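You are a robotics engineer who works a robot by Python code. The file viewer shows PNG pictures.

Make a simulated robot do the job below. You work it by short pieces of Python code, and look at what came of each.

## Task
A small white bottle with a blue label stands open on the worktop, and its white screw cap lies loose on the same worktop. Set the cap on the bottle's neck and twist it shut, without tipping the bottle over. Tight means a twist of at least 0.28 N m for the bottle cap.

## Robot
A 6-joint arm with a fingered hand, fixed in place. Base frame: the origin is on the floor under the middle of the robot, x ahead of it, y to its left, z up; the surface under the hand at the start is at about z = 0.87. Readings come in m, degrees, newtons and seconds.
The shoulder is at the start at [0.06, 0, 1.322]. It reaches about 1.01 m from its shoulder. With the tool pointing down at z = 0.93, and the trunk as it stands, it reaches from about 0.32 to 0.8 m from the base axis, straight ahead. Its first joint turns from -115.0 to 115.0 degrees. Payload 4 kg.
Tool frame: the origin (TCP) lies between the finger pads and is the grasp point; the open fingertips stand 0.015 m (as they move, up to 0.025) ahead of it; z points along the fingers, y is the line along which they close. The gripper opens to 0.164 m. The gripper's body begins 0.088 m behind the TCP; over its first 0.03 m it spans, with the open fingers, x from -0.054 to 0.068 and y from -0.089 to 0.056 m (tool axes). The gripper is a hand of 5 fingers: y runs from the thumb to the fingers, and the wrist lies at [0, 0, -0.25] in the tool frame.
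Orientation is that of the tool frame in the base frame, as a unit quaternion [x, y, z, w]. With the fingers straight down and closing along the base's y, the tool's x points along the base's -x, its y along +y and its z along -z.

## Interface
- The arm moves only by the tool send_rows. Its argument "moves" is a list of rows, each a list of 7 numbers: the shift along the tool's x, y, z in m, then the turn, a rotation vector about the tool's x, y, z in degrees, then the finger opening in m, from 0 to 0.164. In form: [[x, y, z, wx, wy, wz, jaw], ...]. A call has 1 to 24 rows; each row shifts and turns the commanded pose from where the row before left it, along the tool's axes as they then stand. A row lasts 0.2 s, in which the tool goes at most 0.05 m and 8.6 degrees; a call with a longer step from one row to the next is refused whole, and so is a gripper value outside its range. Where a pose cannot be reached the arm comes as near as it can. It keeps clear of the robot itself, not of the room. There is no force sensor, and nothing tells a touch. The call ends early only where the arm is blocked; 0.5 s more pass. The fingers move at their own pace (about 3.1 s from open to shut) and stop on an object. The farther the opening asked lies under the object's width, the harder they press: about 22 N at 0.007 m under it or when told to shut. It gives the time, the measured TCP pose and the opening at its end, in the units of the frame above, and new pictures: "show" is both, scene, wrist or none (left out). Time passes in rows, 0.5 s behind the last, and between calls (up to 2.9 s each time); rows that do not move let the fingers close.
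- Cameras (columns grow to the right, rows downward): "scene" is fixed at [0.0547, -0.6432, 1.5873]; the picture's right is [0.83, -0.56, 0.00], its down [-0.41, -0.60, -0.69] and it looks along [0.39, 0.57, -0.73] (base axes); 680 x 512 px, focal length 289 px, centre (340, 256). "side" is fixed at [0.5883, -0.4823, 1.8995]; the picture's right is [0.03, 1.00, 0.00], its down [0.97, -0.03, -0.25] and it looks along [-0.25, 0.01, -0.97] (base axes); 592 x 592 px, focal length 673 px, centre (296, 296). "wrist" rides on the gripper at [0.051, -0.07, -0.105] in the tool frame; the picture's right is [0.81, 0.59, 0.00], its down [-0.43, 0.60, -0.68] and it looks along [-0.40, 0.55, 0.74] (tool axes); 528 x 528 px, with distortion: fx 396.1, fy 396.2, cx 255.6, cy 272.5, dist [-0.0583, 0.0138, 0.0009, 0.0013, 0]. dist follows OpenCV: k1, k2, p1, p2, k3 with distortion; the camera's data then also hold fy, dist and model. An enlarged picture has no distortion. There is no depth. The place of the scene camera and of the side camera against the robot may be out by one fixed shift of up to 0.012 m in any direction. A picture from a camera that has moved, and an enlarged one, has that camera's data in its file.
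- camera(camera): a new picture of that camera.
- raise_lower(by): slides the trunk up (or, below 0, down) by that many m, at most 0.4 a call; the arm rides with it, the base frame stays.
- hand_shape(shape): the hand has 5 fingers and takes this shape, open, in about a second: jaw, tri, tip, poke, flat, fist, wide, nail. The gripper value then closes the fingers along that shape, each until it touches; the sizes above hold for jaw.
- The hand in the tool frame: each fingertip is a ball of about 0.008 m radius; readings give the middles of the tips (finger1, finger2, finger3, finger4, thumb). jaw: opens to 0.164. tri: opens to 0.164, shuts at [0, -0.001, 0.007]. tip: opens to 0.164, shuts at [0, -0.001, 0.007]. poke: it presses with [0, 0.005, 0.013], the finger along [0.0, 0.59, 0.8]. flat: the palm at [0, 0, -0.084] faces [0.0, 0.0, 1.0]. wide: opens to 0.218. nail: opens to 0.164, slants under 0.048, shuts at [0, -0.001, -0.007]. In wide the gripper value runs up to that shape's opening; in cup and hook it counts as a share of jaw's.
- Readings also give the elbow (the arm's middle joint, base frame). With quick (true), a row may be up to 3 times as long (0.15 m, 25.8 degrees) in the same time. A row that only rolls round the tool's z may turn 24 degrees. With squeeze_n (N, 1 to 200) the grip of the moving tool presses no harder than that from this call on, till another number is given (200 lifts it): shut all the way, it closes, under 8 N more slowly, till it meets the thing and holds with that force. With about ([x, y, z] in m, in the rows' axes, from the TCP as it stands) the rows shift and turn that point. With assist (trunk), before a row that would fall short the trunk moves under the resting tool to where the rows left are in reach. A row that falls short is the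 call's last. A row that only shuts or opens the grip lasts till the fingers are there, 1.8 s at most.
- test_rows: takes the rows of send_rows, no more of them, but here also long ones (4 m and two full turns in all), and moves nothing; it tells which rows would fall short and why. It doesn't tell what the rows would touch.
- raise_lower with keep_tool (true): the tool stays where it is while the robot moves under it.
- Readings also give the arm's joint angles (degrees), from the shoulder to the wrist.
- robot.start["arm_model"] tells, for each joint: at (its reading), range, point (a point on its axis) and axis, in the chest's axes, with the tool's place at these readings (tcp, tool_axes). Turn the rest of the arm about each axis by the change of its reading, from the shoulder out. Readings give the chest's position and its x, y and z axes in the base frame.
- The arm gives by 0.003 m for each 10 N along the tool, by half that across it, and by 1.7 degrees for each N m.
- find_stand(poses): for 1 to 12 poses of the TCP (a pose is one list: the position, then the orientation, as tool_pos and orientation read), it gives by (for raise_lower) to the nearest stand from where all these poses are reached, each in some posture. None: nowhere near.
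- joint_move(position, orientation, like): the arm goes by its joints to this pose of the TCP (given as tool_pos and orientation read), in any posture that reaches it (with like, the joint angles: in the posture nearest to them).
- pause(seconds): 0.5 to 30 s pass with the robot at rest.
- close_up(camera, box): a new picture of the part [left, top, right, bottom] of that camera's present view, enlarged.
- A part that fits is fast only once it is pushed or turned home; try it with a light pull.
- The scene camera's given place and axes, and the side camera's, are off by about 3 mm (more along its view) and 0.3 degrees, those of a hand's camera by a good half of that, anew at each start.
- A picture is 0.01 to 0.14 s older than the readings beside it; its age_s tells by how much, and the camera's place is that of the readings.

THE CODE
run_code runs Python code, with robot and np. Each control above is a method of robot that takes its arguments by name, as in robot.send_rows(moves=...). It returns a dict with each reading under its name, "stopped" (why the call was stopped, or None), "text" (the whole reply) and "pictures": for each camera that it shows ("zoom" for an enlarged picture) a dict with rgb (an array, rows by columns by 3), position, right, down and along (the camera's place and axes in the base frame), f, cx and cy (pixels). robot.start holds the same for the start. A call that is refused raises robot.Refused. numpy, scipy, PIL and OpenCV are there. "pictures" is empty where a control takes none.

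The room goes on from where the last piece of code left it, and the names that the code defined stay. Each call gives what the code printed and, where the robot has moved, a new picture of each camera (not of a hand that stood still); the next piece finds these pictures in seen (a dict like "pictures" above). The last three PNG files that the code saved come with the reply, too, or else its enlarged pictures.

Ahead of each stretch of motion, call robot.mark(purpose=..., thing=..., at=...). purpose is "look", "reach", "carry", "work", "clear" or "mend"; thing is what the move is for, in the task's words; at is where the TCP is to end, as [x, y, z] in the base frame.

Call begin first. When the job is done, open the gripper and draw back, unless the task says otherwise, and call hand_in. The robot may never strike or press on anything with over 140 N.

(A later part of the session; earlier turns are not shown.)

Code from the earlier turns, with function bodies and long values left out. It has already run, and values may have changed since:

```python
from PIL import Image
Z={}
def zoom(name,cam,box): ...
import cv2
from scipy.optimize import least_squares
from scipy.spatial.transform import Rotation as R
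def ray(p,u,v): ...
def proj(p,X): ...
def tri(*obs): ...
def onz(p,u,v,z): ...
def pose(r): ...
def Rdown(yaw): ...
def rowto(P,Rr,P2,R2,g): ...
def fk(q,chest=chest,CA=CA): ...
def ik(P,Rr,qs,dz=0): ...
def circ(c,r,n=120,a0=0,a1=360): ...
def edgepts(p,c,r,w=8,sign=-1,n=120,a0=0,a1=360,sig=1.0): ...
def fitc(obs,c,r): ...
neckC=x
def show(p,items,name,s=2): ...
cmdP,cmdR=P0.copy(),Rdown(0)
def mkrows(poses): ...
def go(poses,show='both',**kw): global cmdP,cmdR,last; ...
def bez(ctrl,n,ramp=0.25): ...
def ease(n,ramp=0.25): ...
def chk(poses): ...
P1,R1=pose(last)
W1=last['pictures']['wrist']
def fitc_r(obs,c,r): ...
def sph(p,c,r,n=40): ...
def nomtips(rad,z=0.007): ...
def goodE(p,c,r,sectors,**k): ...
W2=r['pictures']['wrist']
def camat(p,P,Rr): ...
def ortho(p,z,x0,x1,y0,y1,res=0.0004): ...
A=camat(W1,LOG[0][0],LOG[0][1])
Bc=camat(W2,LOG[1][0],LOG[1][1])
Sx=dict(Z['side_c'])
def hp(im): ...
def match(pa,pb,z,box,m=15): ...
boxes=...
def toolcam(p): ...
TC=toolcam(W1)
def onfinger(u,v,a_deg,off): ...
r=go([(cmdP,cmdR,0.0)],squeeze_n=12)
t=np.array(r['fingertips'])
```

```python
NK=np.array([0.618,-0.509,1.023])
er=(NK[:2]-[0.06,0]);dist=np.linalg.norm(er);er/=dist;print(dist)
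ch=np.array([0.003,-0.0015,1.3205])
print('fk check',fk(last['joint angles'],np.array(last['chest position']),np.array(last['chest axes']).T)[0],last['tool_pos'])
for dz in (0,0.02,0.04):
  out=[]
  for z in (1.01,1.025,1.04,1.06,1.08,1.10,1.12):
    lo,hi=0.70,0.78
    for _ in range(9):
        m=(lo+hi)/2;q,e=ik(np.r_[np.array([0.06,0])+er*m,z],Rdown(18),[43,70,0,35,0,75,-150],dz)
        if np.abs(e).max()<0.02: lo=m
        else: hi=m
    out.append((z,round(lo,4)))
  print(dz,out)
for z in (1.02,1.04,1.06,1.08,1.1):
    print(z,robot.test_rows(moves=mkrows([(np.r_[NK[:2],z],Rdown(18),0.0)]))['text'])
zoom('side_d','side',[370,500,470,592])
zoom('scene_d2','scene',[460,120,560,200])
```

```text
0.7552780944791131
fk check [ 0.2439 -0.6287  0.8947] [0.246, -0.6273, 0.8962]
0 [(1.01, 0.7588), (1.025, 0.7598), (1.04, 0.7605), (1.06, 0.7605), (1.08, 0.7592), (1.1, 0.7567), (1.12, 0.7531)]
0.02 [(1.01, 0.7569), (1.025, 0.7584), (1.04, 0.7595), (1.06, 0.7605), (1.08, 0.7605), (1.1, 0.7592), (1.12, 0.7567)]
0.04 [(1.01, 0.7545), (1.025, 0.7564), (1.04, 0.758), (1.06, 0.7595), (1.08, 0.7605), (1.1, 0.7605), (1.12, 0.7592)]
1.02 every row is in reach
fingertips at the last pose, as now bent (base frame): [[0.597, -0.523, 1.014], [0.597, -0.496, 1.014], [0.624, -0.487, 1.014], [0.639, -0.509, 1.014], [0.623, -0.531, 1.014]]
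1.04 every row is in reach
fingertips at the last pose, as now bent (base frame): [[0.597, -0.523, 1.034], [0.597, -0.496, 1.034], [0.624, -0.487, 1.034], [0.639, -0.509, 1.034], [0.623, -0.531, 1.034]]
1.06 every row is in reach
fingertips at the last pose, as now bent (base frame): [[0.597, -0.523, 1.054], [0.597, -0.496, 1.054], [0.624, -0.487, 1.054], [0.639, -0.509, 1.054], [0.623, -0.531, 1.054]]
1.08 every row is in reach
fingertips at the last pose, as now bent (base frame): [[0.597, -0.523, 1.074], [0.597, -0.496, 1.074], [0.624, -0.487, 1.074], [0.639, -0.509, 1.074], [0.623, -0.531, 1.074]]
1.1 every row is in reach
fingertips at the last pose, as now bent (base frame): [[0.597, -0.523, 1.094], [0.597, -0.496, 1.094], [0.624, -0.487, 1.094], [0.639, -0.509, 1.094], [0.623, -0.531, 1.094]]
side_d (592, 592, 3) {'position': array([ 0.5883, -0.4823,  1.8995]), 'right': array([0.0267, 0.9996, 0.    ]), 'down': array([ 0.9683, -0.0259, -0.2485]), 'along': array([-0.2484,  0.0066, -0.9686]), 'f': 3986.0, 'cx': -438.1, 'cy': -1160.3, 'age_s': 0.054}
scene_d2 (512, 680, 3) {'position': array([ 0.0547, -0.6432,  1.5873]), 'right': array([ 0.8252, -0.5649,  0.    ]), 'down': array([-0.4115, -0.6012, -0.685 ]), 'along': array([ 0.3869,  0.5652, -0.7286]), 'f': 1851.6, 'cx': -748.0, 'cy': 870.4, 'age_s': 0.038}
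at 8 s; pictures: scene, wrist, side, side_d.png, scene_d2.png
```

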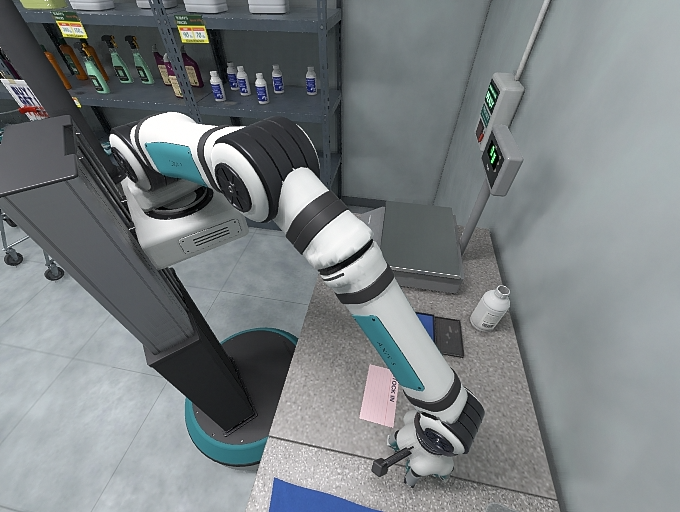

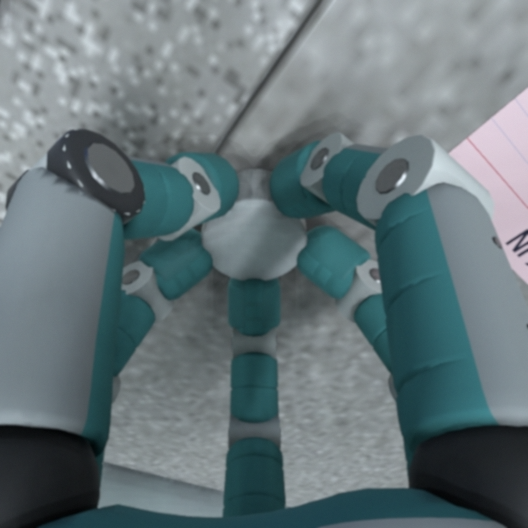

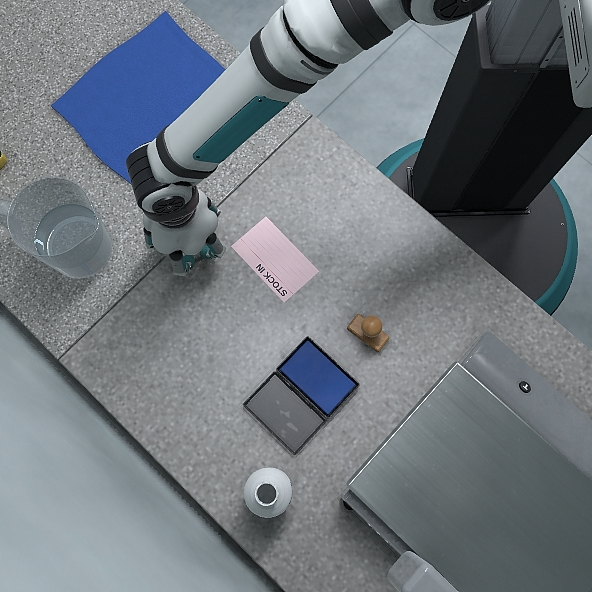

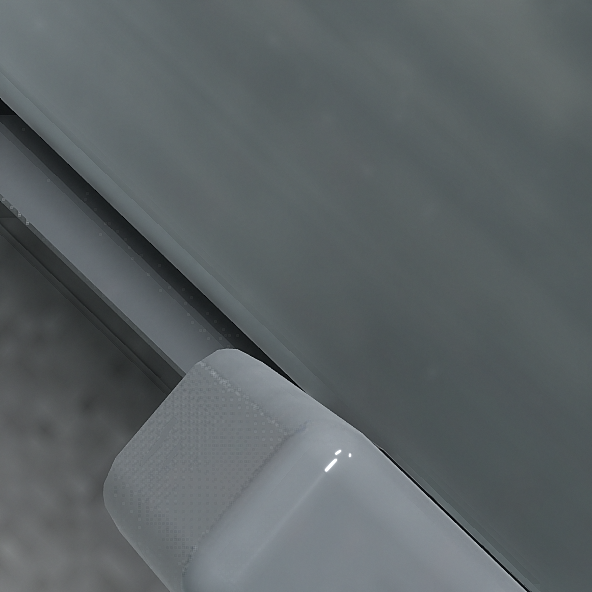

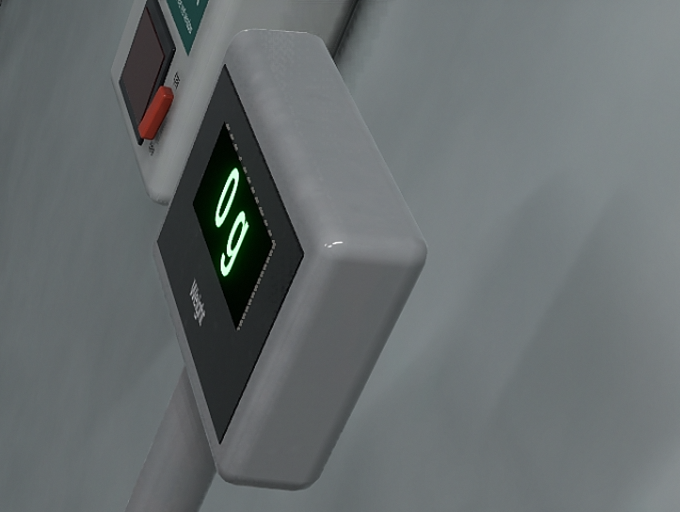

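```python
SH=np.array([0.0005,0.0115,0.002])
for a,b in [((325,440),(322,255)),((215,355),(225,478)),((107,490),(310,485))]:
    X,e=tri((Z['side_d'],*a),(Z['scene_d2'],*b));print(X+SH,e[0],'from neck axis',np.hypot(*(X+SH-NK)[:2]))
H=np.array([0.617,-0.508,1.092])
B,u=bez([cmdP,cmdP+[0,0,0.13],[0.40,-0.58,1.13],[0.58,-0.51,1.125],H],16,0.3)
w=np.clip((u-0.1)/0.9,0,1)
poses=[(b,Rdown(-64+82*s),0.0) for b,s in zip(B,w)]
print(B)
chk(poses)
```

```text
[ 0.6733 -0.3612  1.2799] 0.00044053389794617115 from neck axis 0.15776302796369815
[ 0.6713 -0.3635  1.1933] 0.0003835790289740738 from neck axis 0.15496951895970296
[ 0.692  -0.3835  1.194 ] 0.00025748484240098403 from neck axis 0.14568351069935281
[[ 0.2467 -0.6278  0.9014]
 [ 0.2487 -0.6271  0.92  ]
 [ 0.2562 -0.6247  0.9477]
 [ 0.272  -0.6196  0.9797]
 [ 0.2954 -0.6119  1.0103]
 [ 0.3236 -0.6025  1.0365]
 [ 0.3548 -0.592   1.0583]
 [ 0.3883 -0.5806  1.076 ]
 [ 0.4233 -0.5686  1.09  ]
 [ 0.4594 -0.5562  1.1004]
 [ 0.4963 -0.5436  1.1072]
 [ 0.5336 -0.5312  1.11  ]
 [ 0.5679 -0.5202  1.1084]
 [ 0.5951 -0.5123  1.103 ]
 [ 0.6118 -0.5086  1.0958]
 [ 0.617  -0.508   1.092 ]]
max step 0.0395695056639051 7.265401491321883
every row is in reach
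fingertips at the last pose, as now bent (base frame): [[0.596, -0.522, 1.086], [0.596, -0.495, 1.086], [0.623, -0.486, 1.086], [0.638, -0.508, 1.086], [0.622, -0.53, 1.086]]
at 8 s; pictures: scene, wrist, side
```

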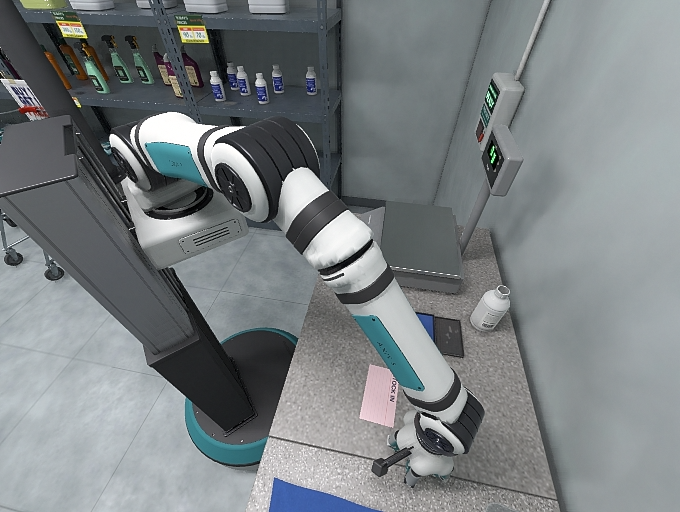

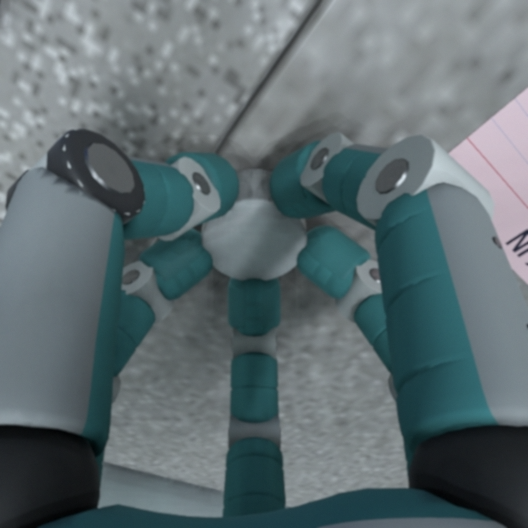

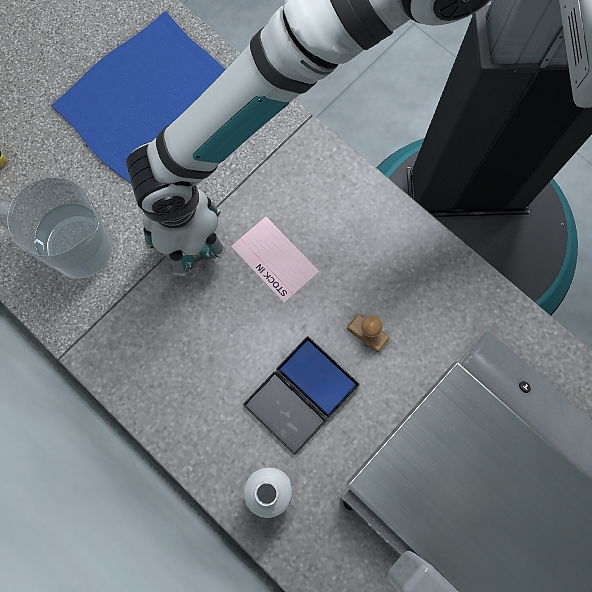

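```python
robot.mark(purpose='carry',thing='white screw cap',at=[0.618,-0.509,1.03])
r=go(poses)
zoom('w7','wrist',[150,80,370,300])
zoom('scene_7','scene',[465,235,565,310])
```

```text
clock: 11.9
tool_pos: [0.6164, -0.5077, 1.0925]
orientation: [-0.158, 0.988, 0.0, 0.0]
finger_gap: 0.0319
shape: jaw
fingertips: [[0.0223, -0.0071, 0.0059], [0.0132, 0.0187, 0.0067], [-0.0142, 0.0193, 0.0059], [-0.0227, -0.0075, 0.0062], [-0.0002, -0.0232, 0.0056]]
joint angles: [42.5, 72.3, 0.0, 29.8, 0.0, 77.7, -150.6]
elbow: [0.3164, -0.2326, 1.3902]
joints allow a turn about the tool's z of: [320.0, -20.0]
trunk travel left (down, up): [-0.85, 0.14]
chest position: [0.0025, -0.0025, 1.3215]
chest axes: [[1.0, 0.0, -0.0018], [0.0, 1.0, 0.0012], [0.0018, -0.0012, 1.0]]
stopped None | meas-cmd mm [-0.6  0.3  0.5] deg [0.   0.   0.17]
w7 (528, 528, 3) {'position': array([ 0.5899, -0.5897,  1.1965]), 'right': array([-0.952 ,  0.306 ,  0.0013]), 'down': array([0.226 , 0.7002, 0.6772]), 'along': array([ 0.2063,  0.645 , -0.7359]), 'f': 933.0, 'cx': 253.8, 'cy': 462.5, 'age_s': 0.023}
scene_7 (512, 680, 3) {'position': array([ 0.0547, -0.6432,  1.5873]), 'right': array([ 0.8252, -0.5649,  0.    ]), 'down': array([-0.4115, -0.6012, -0.685 ]), 'along': array([ 0.3869,  0.5652, -0.7286]), 'f': 1967.3, 'cx': -850.0, 'cy': 143.8, 'age_s': 0.026}
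at 12 s; pictures: scene, wrist, side, w7.png, scene_7.png
```

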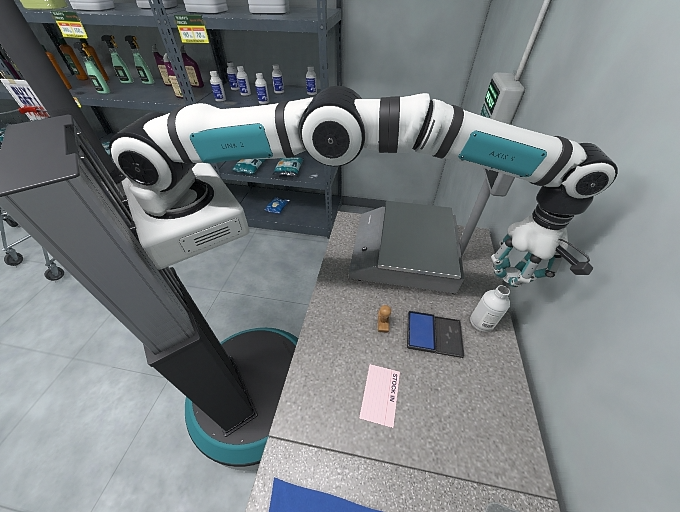

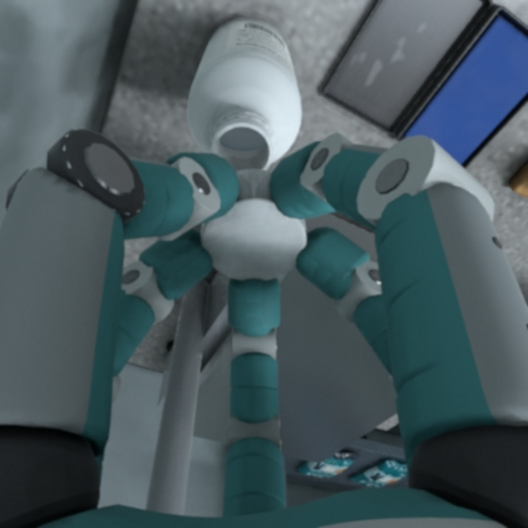

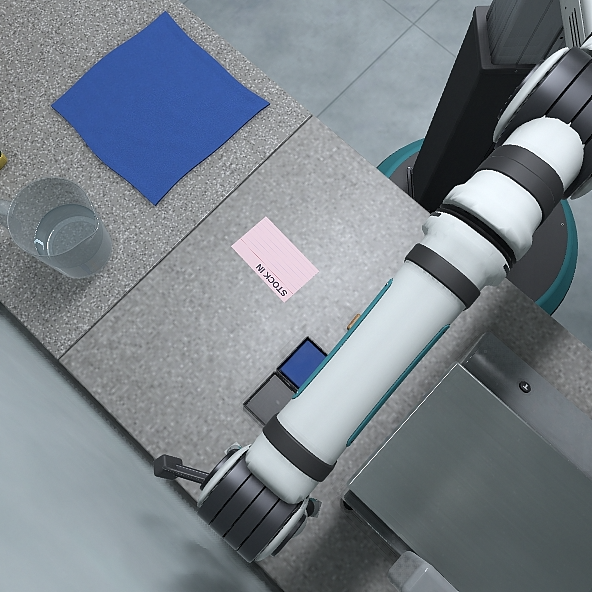

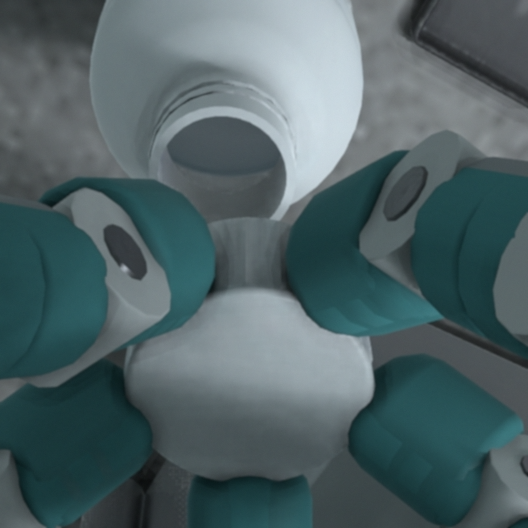

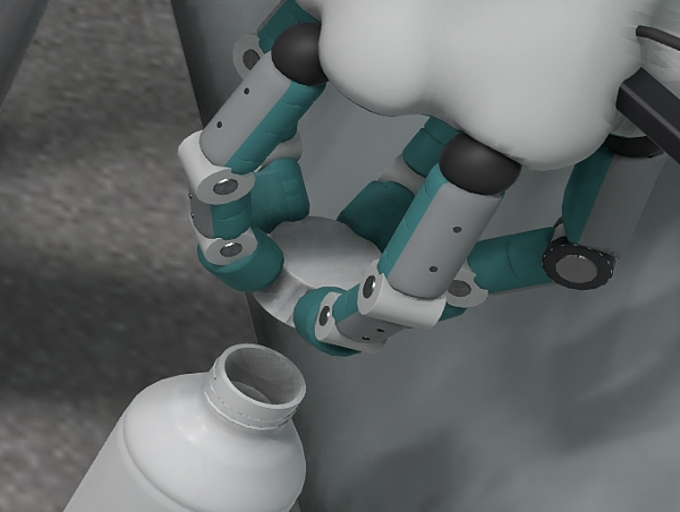

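```python
P3,R3=pose(last)
pw=camat(Z['w7'],cmdP,cmdR);ps=dict(Z['scene_7']);ps['position']=ps['position']+SH
# cap top in wrist
c=onz(pw,250,385,cmdP[2]-0.001)
sec=[(240,266),(-30,8),(135,172),(35,50),(95,110)]
for it in range(3):
    Ec=goodE(pw,c,0.0178,sec,w=5,sig=1.5);c,e=fitc_r([(pw,Ec)],c,0.0178)
print('cap by wrist',c,c-cmdP,e);capw=c
n=onz(pw,223,177,1.023)
for it in range(3):
    En=goodE(pw,n,0.0125,[(150,380)],w=5,sig=1.2,sign=1);n,e=fitc_r([(pw,En)],n,0.0125)
print('neck by wrist',n,e);nw=n
n=neckC[:3]+SH
for it in range(2):
    Es=edgepts(ps,n,0.0125,sign=1,w=4);n,e=fitc_r([(ps,Es)],n,0.0125)
print('neck by scene',n,e)
show(pw,[(circ(capw,0.0178),'red'),(circ(capw-[0,0,0.018],0.018),'cyan'),(circ(nw,0.0125),'red'),(circ(nw,0.0144),'lime')],'a.png')
show(ps,[(circ(capw,0.0178),'red'),(circ(capw-[0,0,0.018],0.018),'cyan'),(circ(nw,0.0125),'red'),(circ(nw,0.0144),'lime')],'b.png')
```

```text
cap by wrist [ 0.6169 -0.5102  1.0906] [-0.0001 -0.0022 -0.0014] 0.2952098259184077
neck by wrist [ 0.6217 -0.5118  1.0212] 0.09400716347851383
neck by scene [ 0.6195 -0.5091  1.0219] 0.0840697662539665
at 12 s; pictures: a.png, b.png
```

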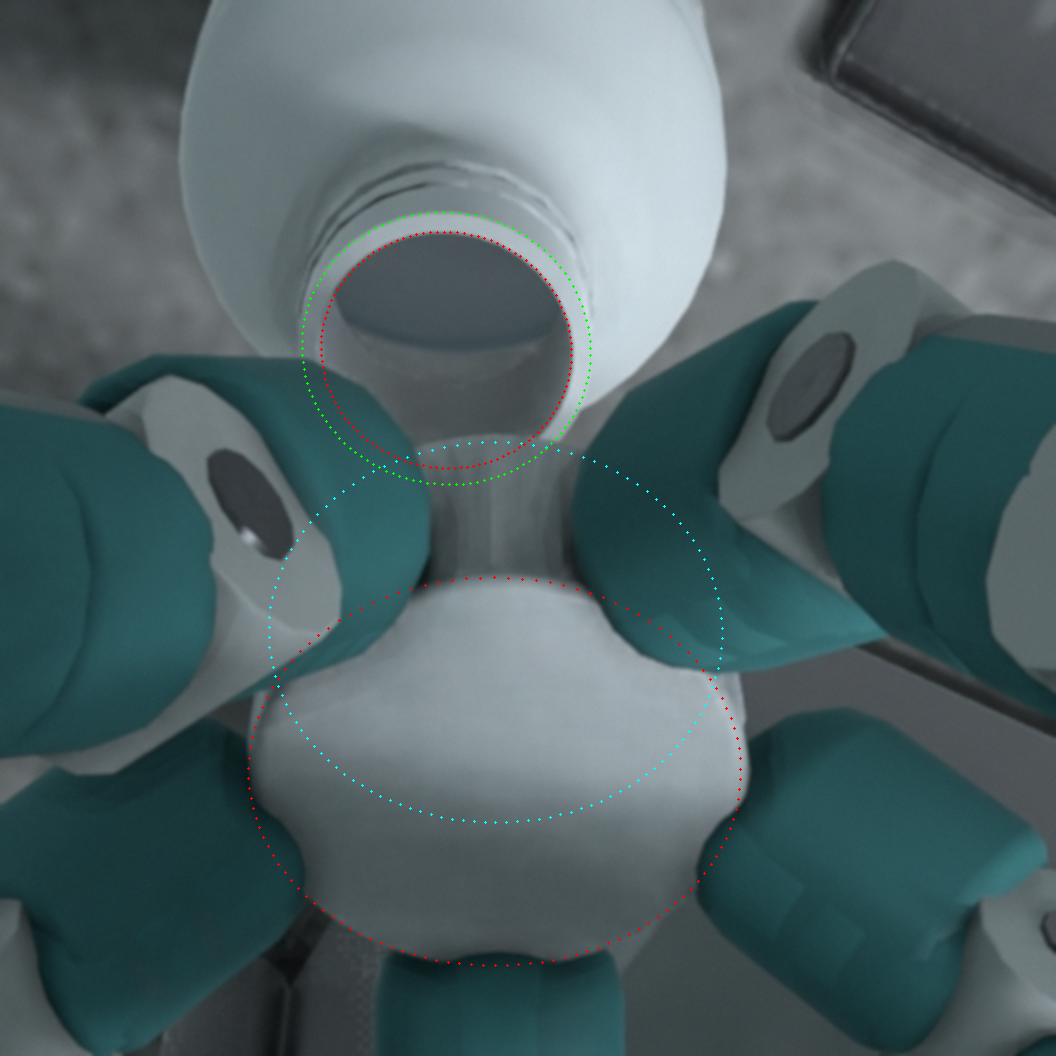

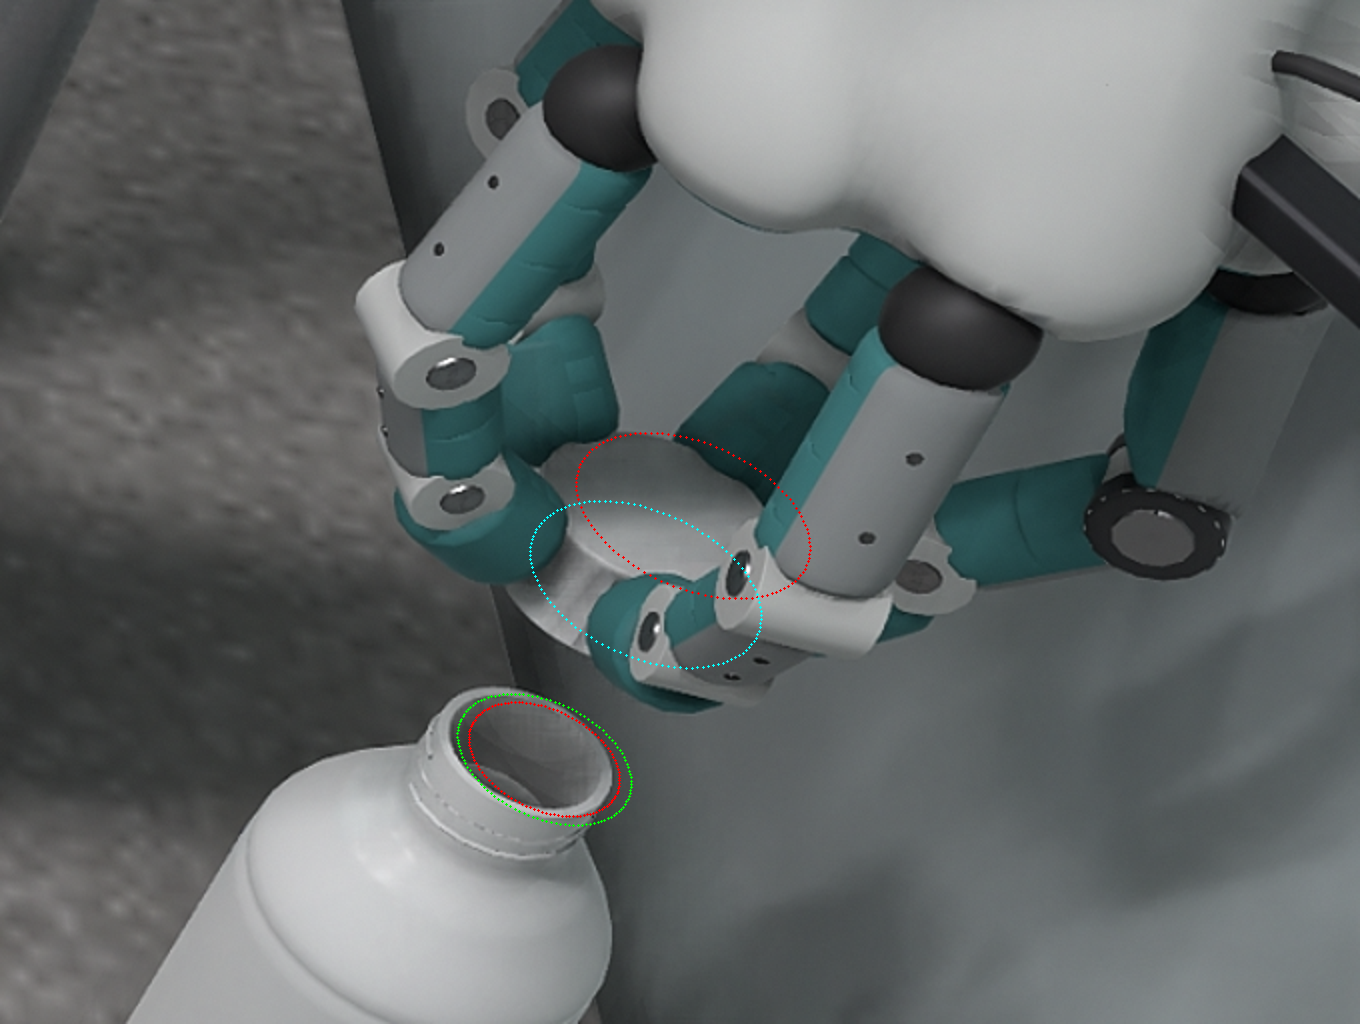

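```python
zoom('scene_7b','scene',[490,255,542,294])
ps2=dict(Z['scene_7b']);ps2['position']=ps2['position']+SH
def cdist(p,pts,c,r):
    uv=proj(p,circ(c,r,1440));cen=proj(p,c)[0];out=[]
    for q in pts:
        d=np.linalg.norm(uv-q,axis=1);k=d.argmin();tg=uv[(k+1)%1440]-uv[k-1];nn=np.array([tg[1],-tg[0]]);nn/=np.linalg.norm(nn)
        out.append((q-uv[k])@nn)
    return np.array(out)*np.linalg.norm(c-p['position'])/p['f']*1000
topS=np.array([(545,460),(570,445),(620,434),(650,433),(675,438),(735,480),(758,505),(570,525),(600,555),(630,573)])/2
botS=np.array([(512,592),(530,618),(555,637),(585,652)])/2
topW=np.array([(249,760),(253,795),(748,760),(745,795),(495,579),(450,582),(560,585),(330,915),(380,948),(620,948),(670,915)])/2
botW=np.array([(492,433),(440,439),(550,440)])/2
for rr in (0.0178,0.0180):
    f=lambda x: np.r_[cdist(pw,topW,x,rr),cdist(pw,botW,x-[0,0,0.018],0.0182)]
    s=least_squares(f,capw,x_scale=.001,diff_step=1e-5);print(rr,'wrist cap',s.x,s.x-cmdP,abs(s.fun).mean())
# take the cap on the tool axis, shift each camera onto it, then find the neck
capT=cmdP+[0,0,0.0]
def fitshift(p,top,bot):
    d=capT-p['position'];d/=np.linalg.norm(d)
    f=lambda x: np.r_[cdist(p,top,capT+x,0.0179),cdist(p,bot,capT+x-[0,0,0.018],0.0182),x@d*1000*0.3]
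    s=least_squares(f,np.array([1e-4,1e-4,1e-4]),x_scale=.001,diff_step=None);print('shift',s.x,abs(s.fun).mean());return s.x
dw=fitshift(pw,topW,botW);ds=fitshift(ps,topS,botS)
pw2=dict(pw);pw2['position']=pw['position']-dw;ps3=dict(ps);ps3['position']=ps['position']-ds
x,e=fitc([(pw2,En),(ps3,Es)],nw,0.0125);print('neck',x,e,'rel',x[:3]-capT)
print('rays',tri((pw2,*proj(pw,nw)[0]),(ps3,*proj(ps,n)[0])))
NK2=x[:3]
show(pw2,[(circ(capT,0.0179),'red'),(circ(capT-[0,0,0.018],0.0182),'cyan'),(circ(NK2,0.0125),'red'),(circ(NK2,0.0144),'lime')],'a.png')
ps2['position']=ps2['position']-ds
show(ps2,[(circ(capT,0.0179),'red'),(circ(capT-[0,0,0.018],0.0182),'cyan'),(circ(NK2,0.0125),'red'),(circ(NK2,0.0144),'lime')],'b.png')
```

```text
scene_7b (512, 680, 3) {'position': array([ 0.0547, -0.6432,  1.5873]), 'right': array([ 0.8252, -0.5649,  0.    ]), 'down': array([-0.4115, -0.6012, -0.685 ]), 'along': array([ 0.3869,  0.5652, -0.7286]), 'f': 3783.3, 'cx': -1961.5, 'cy': 14.1, 'age_s': 0.026}
0.0178 wrist cap [ 0.6162 -0.5113  1.0924] [-0.0008 -0.0033  0.0004] 0.15390378700711382
0.018 wrist cap [ 0.6164 -0.5108  1.0916] [-0.0006 -0.0028 -0.0004] 0.2326603805325665
shift [-0.0006 -0.0027 -0.0005] 0.2053790674605053
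shift [-0.0025  0.0016 -0.0029] 0.7007128568170556
neck [ 0.6218 -0.5105  1.0248  0.0124] 0.14119211301271903 rel [ 0.0048 -0.0025 -0.0672]
rays (array([ 0.6217, -0.5107,  1.025 ]), [np.float64(9.77554803233747e-05), np.float64(9.775548032309868e-05)])
at 12 s; pictures: scene_7b.png, a.png, b.png
```

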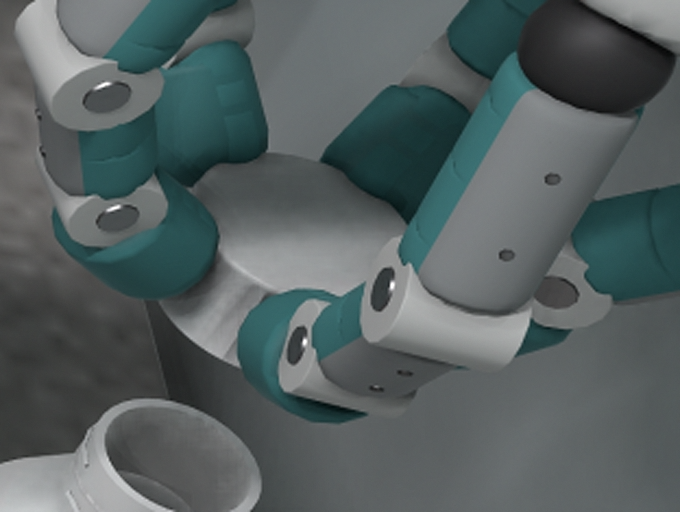

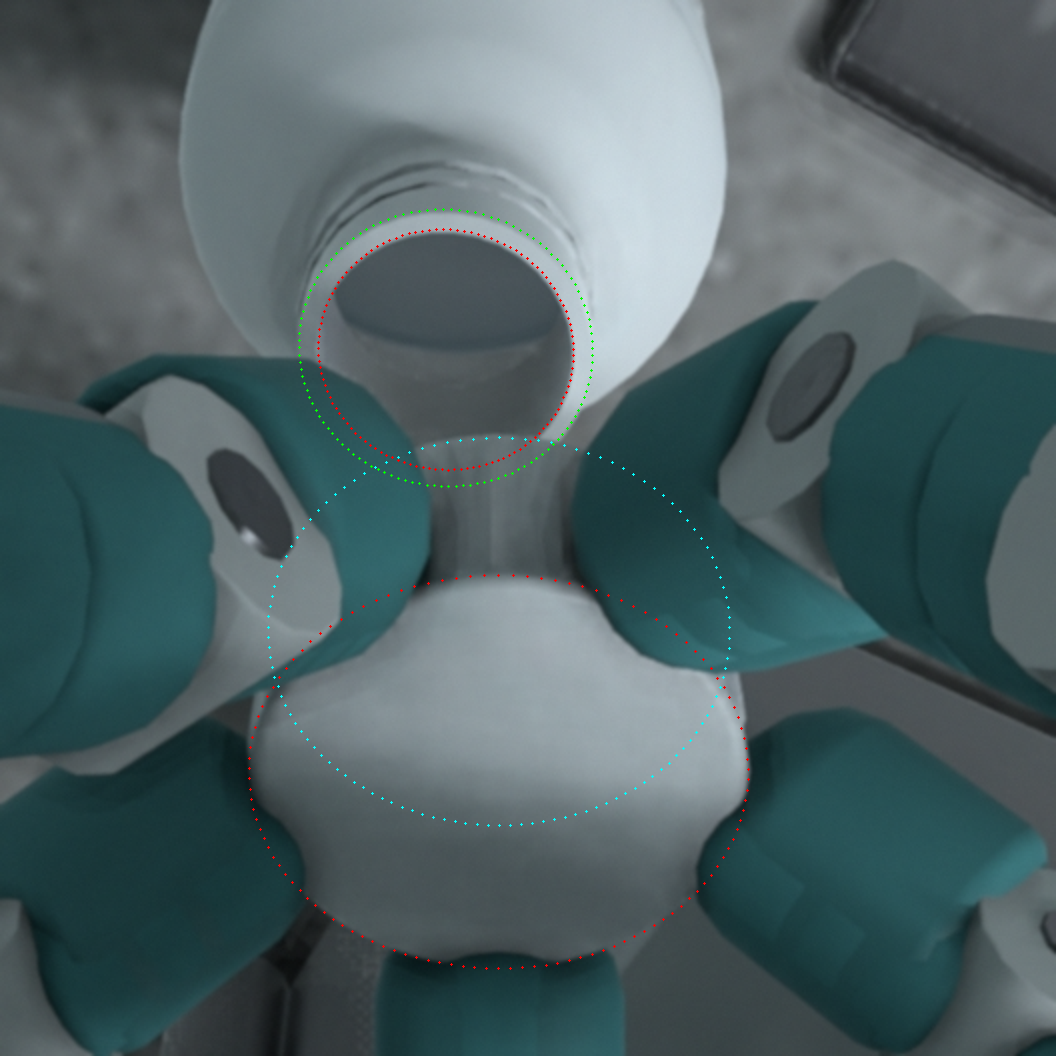

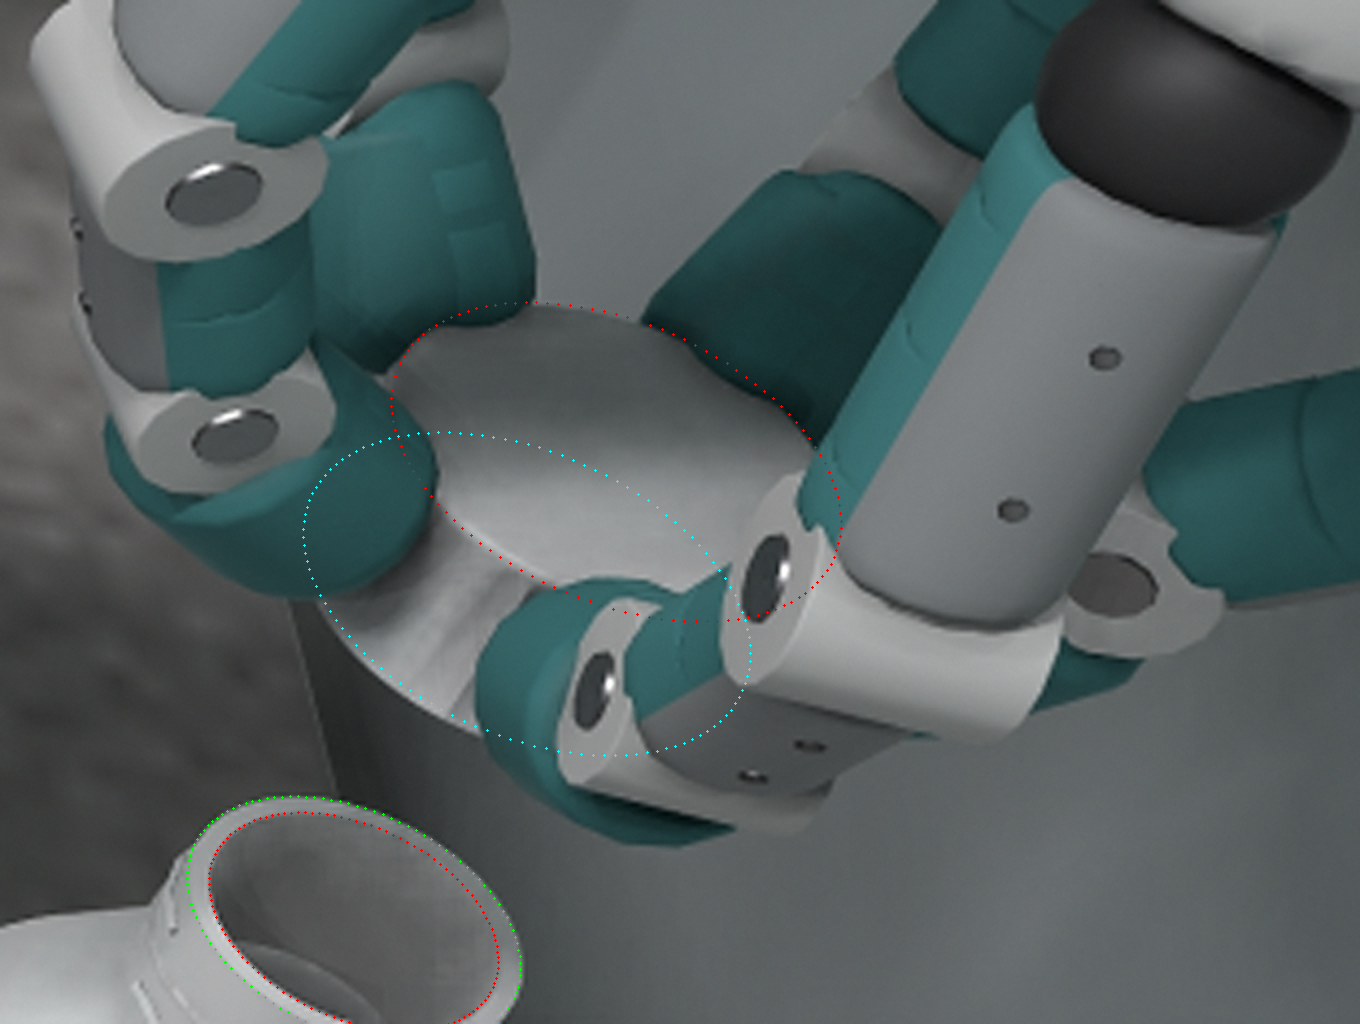

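```python
print('fk',fk(last['joint angles'],np.array(last['chest position']),np.array(last['chest axes']).T)[0])
er3=np.r_[er,0];lax=np.cross([0,0,-1],er3)
def RL(yaw,lean=0.5): return R.from_rotvec(np.radians(lean)*lax)*Rdown(yaw)
print(RL(18).apply([0,0,1]))
T=np.array([0.6218,-0.5103,1.0465])
B,u=bez([cmdP,[T[0],T[1],1.075],T],5,0.5)
poses=[(b,RL(18,0.5*s),0.0) for b,s in zip(B,u)]
print(ik(np.array([0.6218,-0.5103,1.018]),RL(18),[43,70,0,35,0,75,-150]))
r=go(poses)
zoom('w8','wrist',[180,110,330,260])
zoom('scene_8','scene',[478,268,530,307])
```

```text
fk [ 0.6154 -0.5109  1.0939]
[ 0.0064 -0.0059 -1.    ]
(array([  42.2736,   82.6574,    0.    ,   21.4457,   -0.0006,   75.3911,
       -150.2497]), array([ 0., -0.,  0., -0., -0.,  0.]))
clock: 14.0
tool_pos: [0.6204, -0.5109, 1.0458]
orientation: [-0.157, 0.988, -0.002, 0.002]
finger_gap: 0.0319
shape: jaw
fingertips: [[0.0223, -0.0071, 0.0059], [0.0132, 0.0187, 0.0067], [-0.0142, 0.0193, 0.0059], [-0.0227, -0.0075, 0.0062], [-0.0002, -0.0232, 0.0056]]
joint angles: [42.4, 76.9, 0.0, 27.9, 0.1, 74.8, -150.5]
elbow: [0.3177, -0.2357, 1.3625]
joints allow a turn about the tool's z of: [320.0, -20.0]
trunk travel left (down, up): [-0.85, 0.14]
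chest position: [0.0026, -0.0024, 1.3215]
chest axes: [[1.0, 0.0, -0.0018], [0.0, 1.0, 0.0012], [0.0018, -0.0012, 1.0]]
stopped None | meas-cmd mm [-1.4 -0.6 -0.7] deg [0.15 0.11 0.06]
w8 (528, 528, 3) {'position': array([ 0.5938, -0.5917,  1.1526]), 'right': array([-0.9513,  0.3081, -0.0054]), 'down': array([0.2234, 0.7017, 0.6766]), 'along': array([ 0.2123,  0.6425, -0.7363]), 'f': 1374.7, 'cx': 266.6, 'cy': 571.2, 'age_s': 0.031}
scene_8 (512, 680, 3) {'position': array([ 0.0547, -0.6432,  1.5873]), 'right': array([ 0.8252, -0.5649,  0.    ]), 'down': array([-0.4115, -0.6012, -0.685 ]), 'along': array([ 0.3869,  0.5652, -0.7286]), 'f': 3783.3, 'cx': -1804.6, 'cy': -155.9, 'age_s': 0.035}
at 14 s; pictures: scene, wrist, side, w8.png, scene_8.png
```

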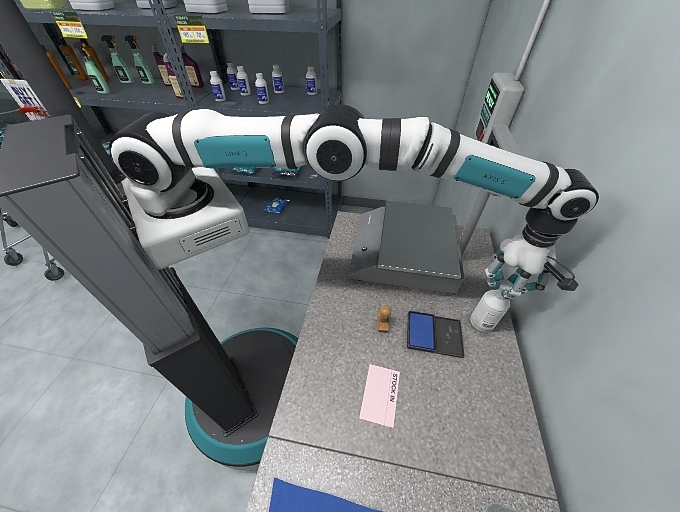

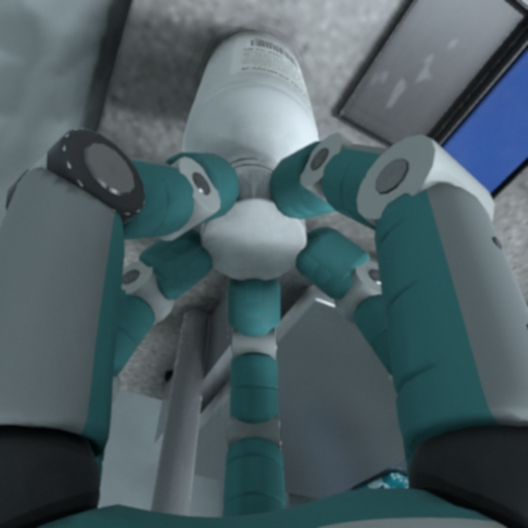

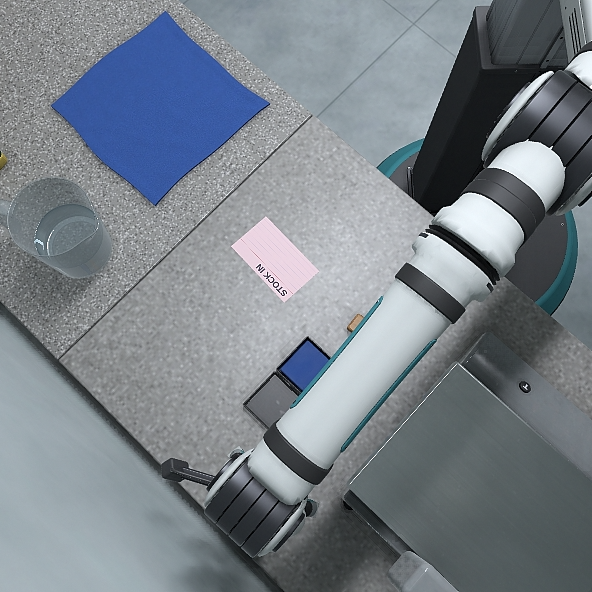

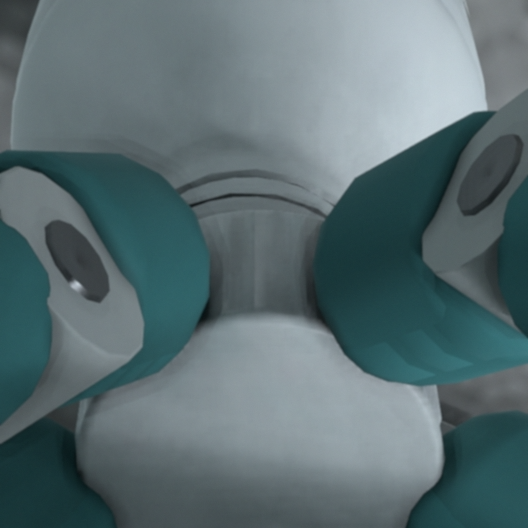

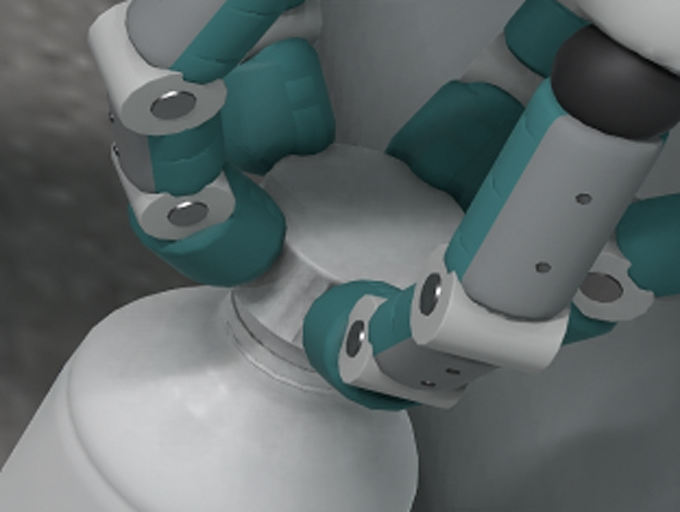

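```python
def shiftimg(pa,pb,box):
    # pixel shift of the patch box of pa inside pb (same zoom)
    a=pa['rgb'][box[1]:box[3],box[0]:box[2]].astype(np.float32);cc=cv2.matchTemplate(pb['rgb'].astype(np.float32),a,cv2.TM_CCOEFF_NORMED)
    i,j=np.unravel_index(cc.argmax(),cc.shape);return j-box[0],i-box[1],cc.max()
p8=dict(Z['scene_8']);p8['position']=p8['position']+SH-ds
du,dv,q=shiftimg(Z['scene_7b'],Z['scene_8'],[150,140,400,330]);print(du,dv,q)
uvcap=proj(ps2,capT)[0]+[du,dv]
print('cap seen',uvcap,'expected',proj(p8,cmdP)[0])
# wrist camera: calibrated place in the tool, measured orientation
camT=Rdown(18).inv().apply(pw2['position']-capT);print(camT)
Pm,Rm=pose(last)
def wcam(p,P,Rr):
    q=dict(p);q['position']=P+Rr.apply(camT);return q
zoom('w8b','wrist',[160,10,350,200])
w8=wcam(Z['w8b'],cmdP,Rm)
def bottle(n): return [(circ(n,0.0144),'lime'),(circ(n-[0,0,0.0085],0.0155),'red'),(circ(n-[0,0,0.046],0.0318),'magenta'),(circ(n-[0,0,0.146],0.0312),'cyan')]
show(w8,bottle(NK2),'a.png')
show(p8,bottle(NK2)+[(circ(cmdP,0.0179),'red'),(circ(cmdP-[0,0,0.018],0.0182),'cyan')],'b.png')
W7=wcam(LOGW if 0 else Z['w7'],capT,Rdown(18))
show(W7,bottle(NK2),'c.png')
```

```text
64 -9 0.8594228
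cap seen [371.4991 220.65  ] expected [381.8354 217.8345]
[ 0.0495 -0.0677 -0.1055]
w8b (528, 528, 3) {'position': array([ 0.5938, -0.5917,  1.1526]), 'right': array([-0.9513,  0.3081, -0.0054]), 'down': array([0.2234, 0.7017, 0.6766]), 'along': array([ 0.2123,  0.6425, -0.7363]), 'f': 1057.4, 'cx': 266.5, 'cy': 721.8, 'age_s': 0.031}
at 14 s; pictures: a.png, b.png, c.png
```

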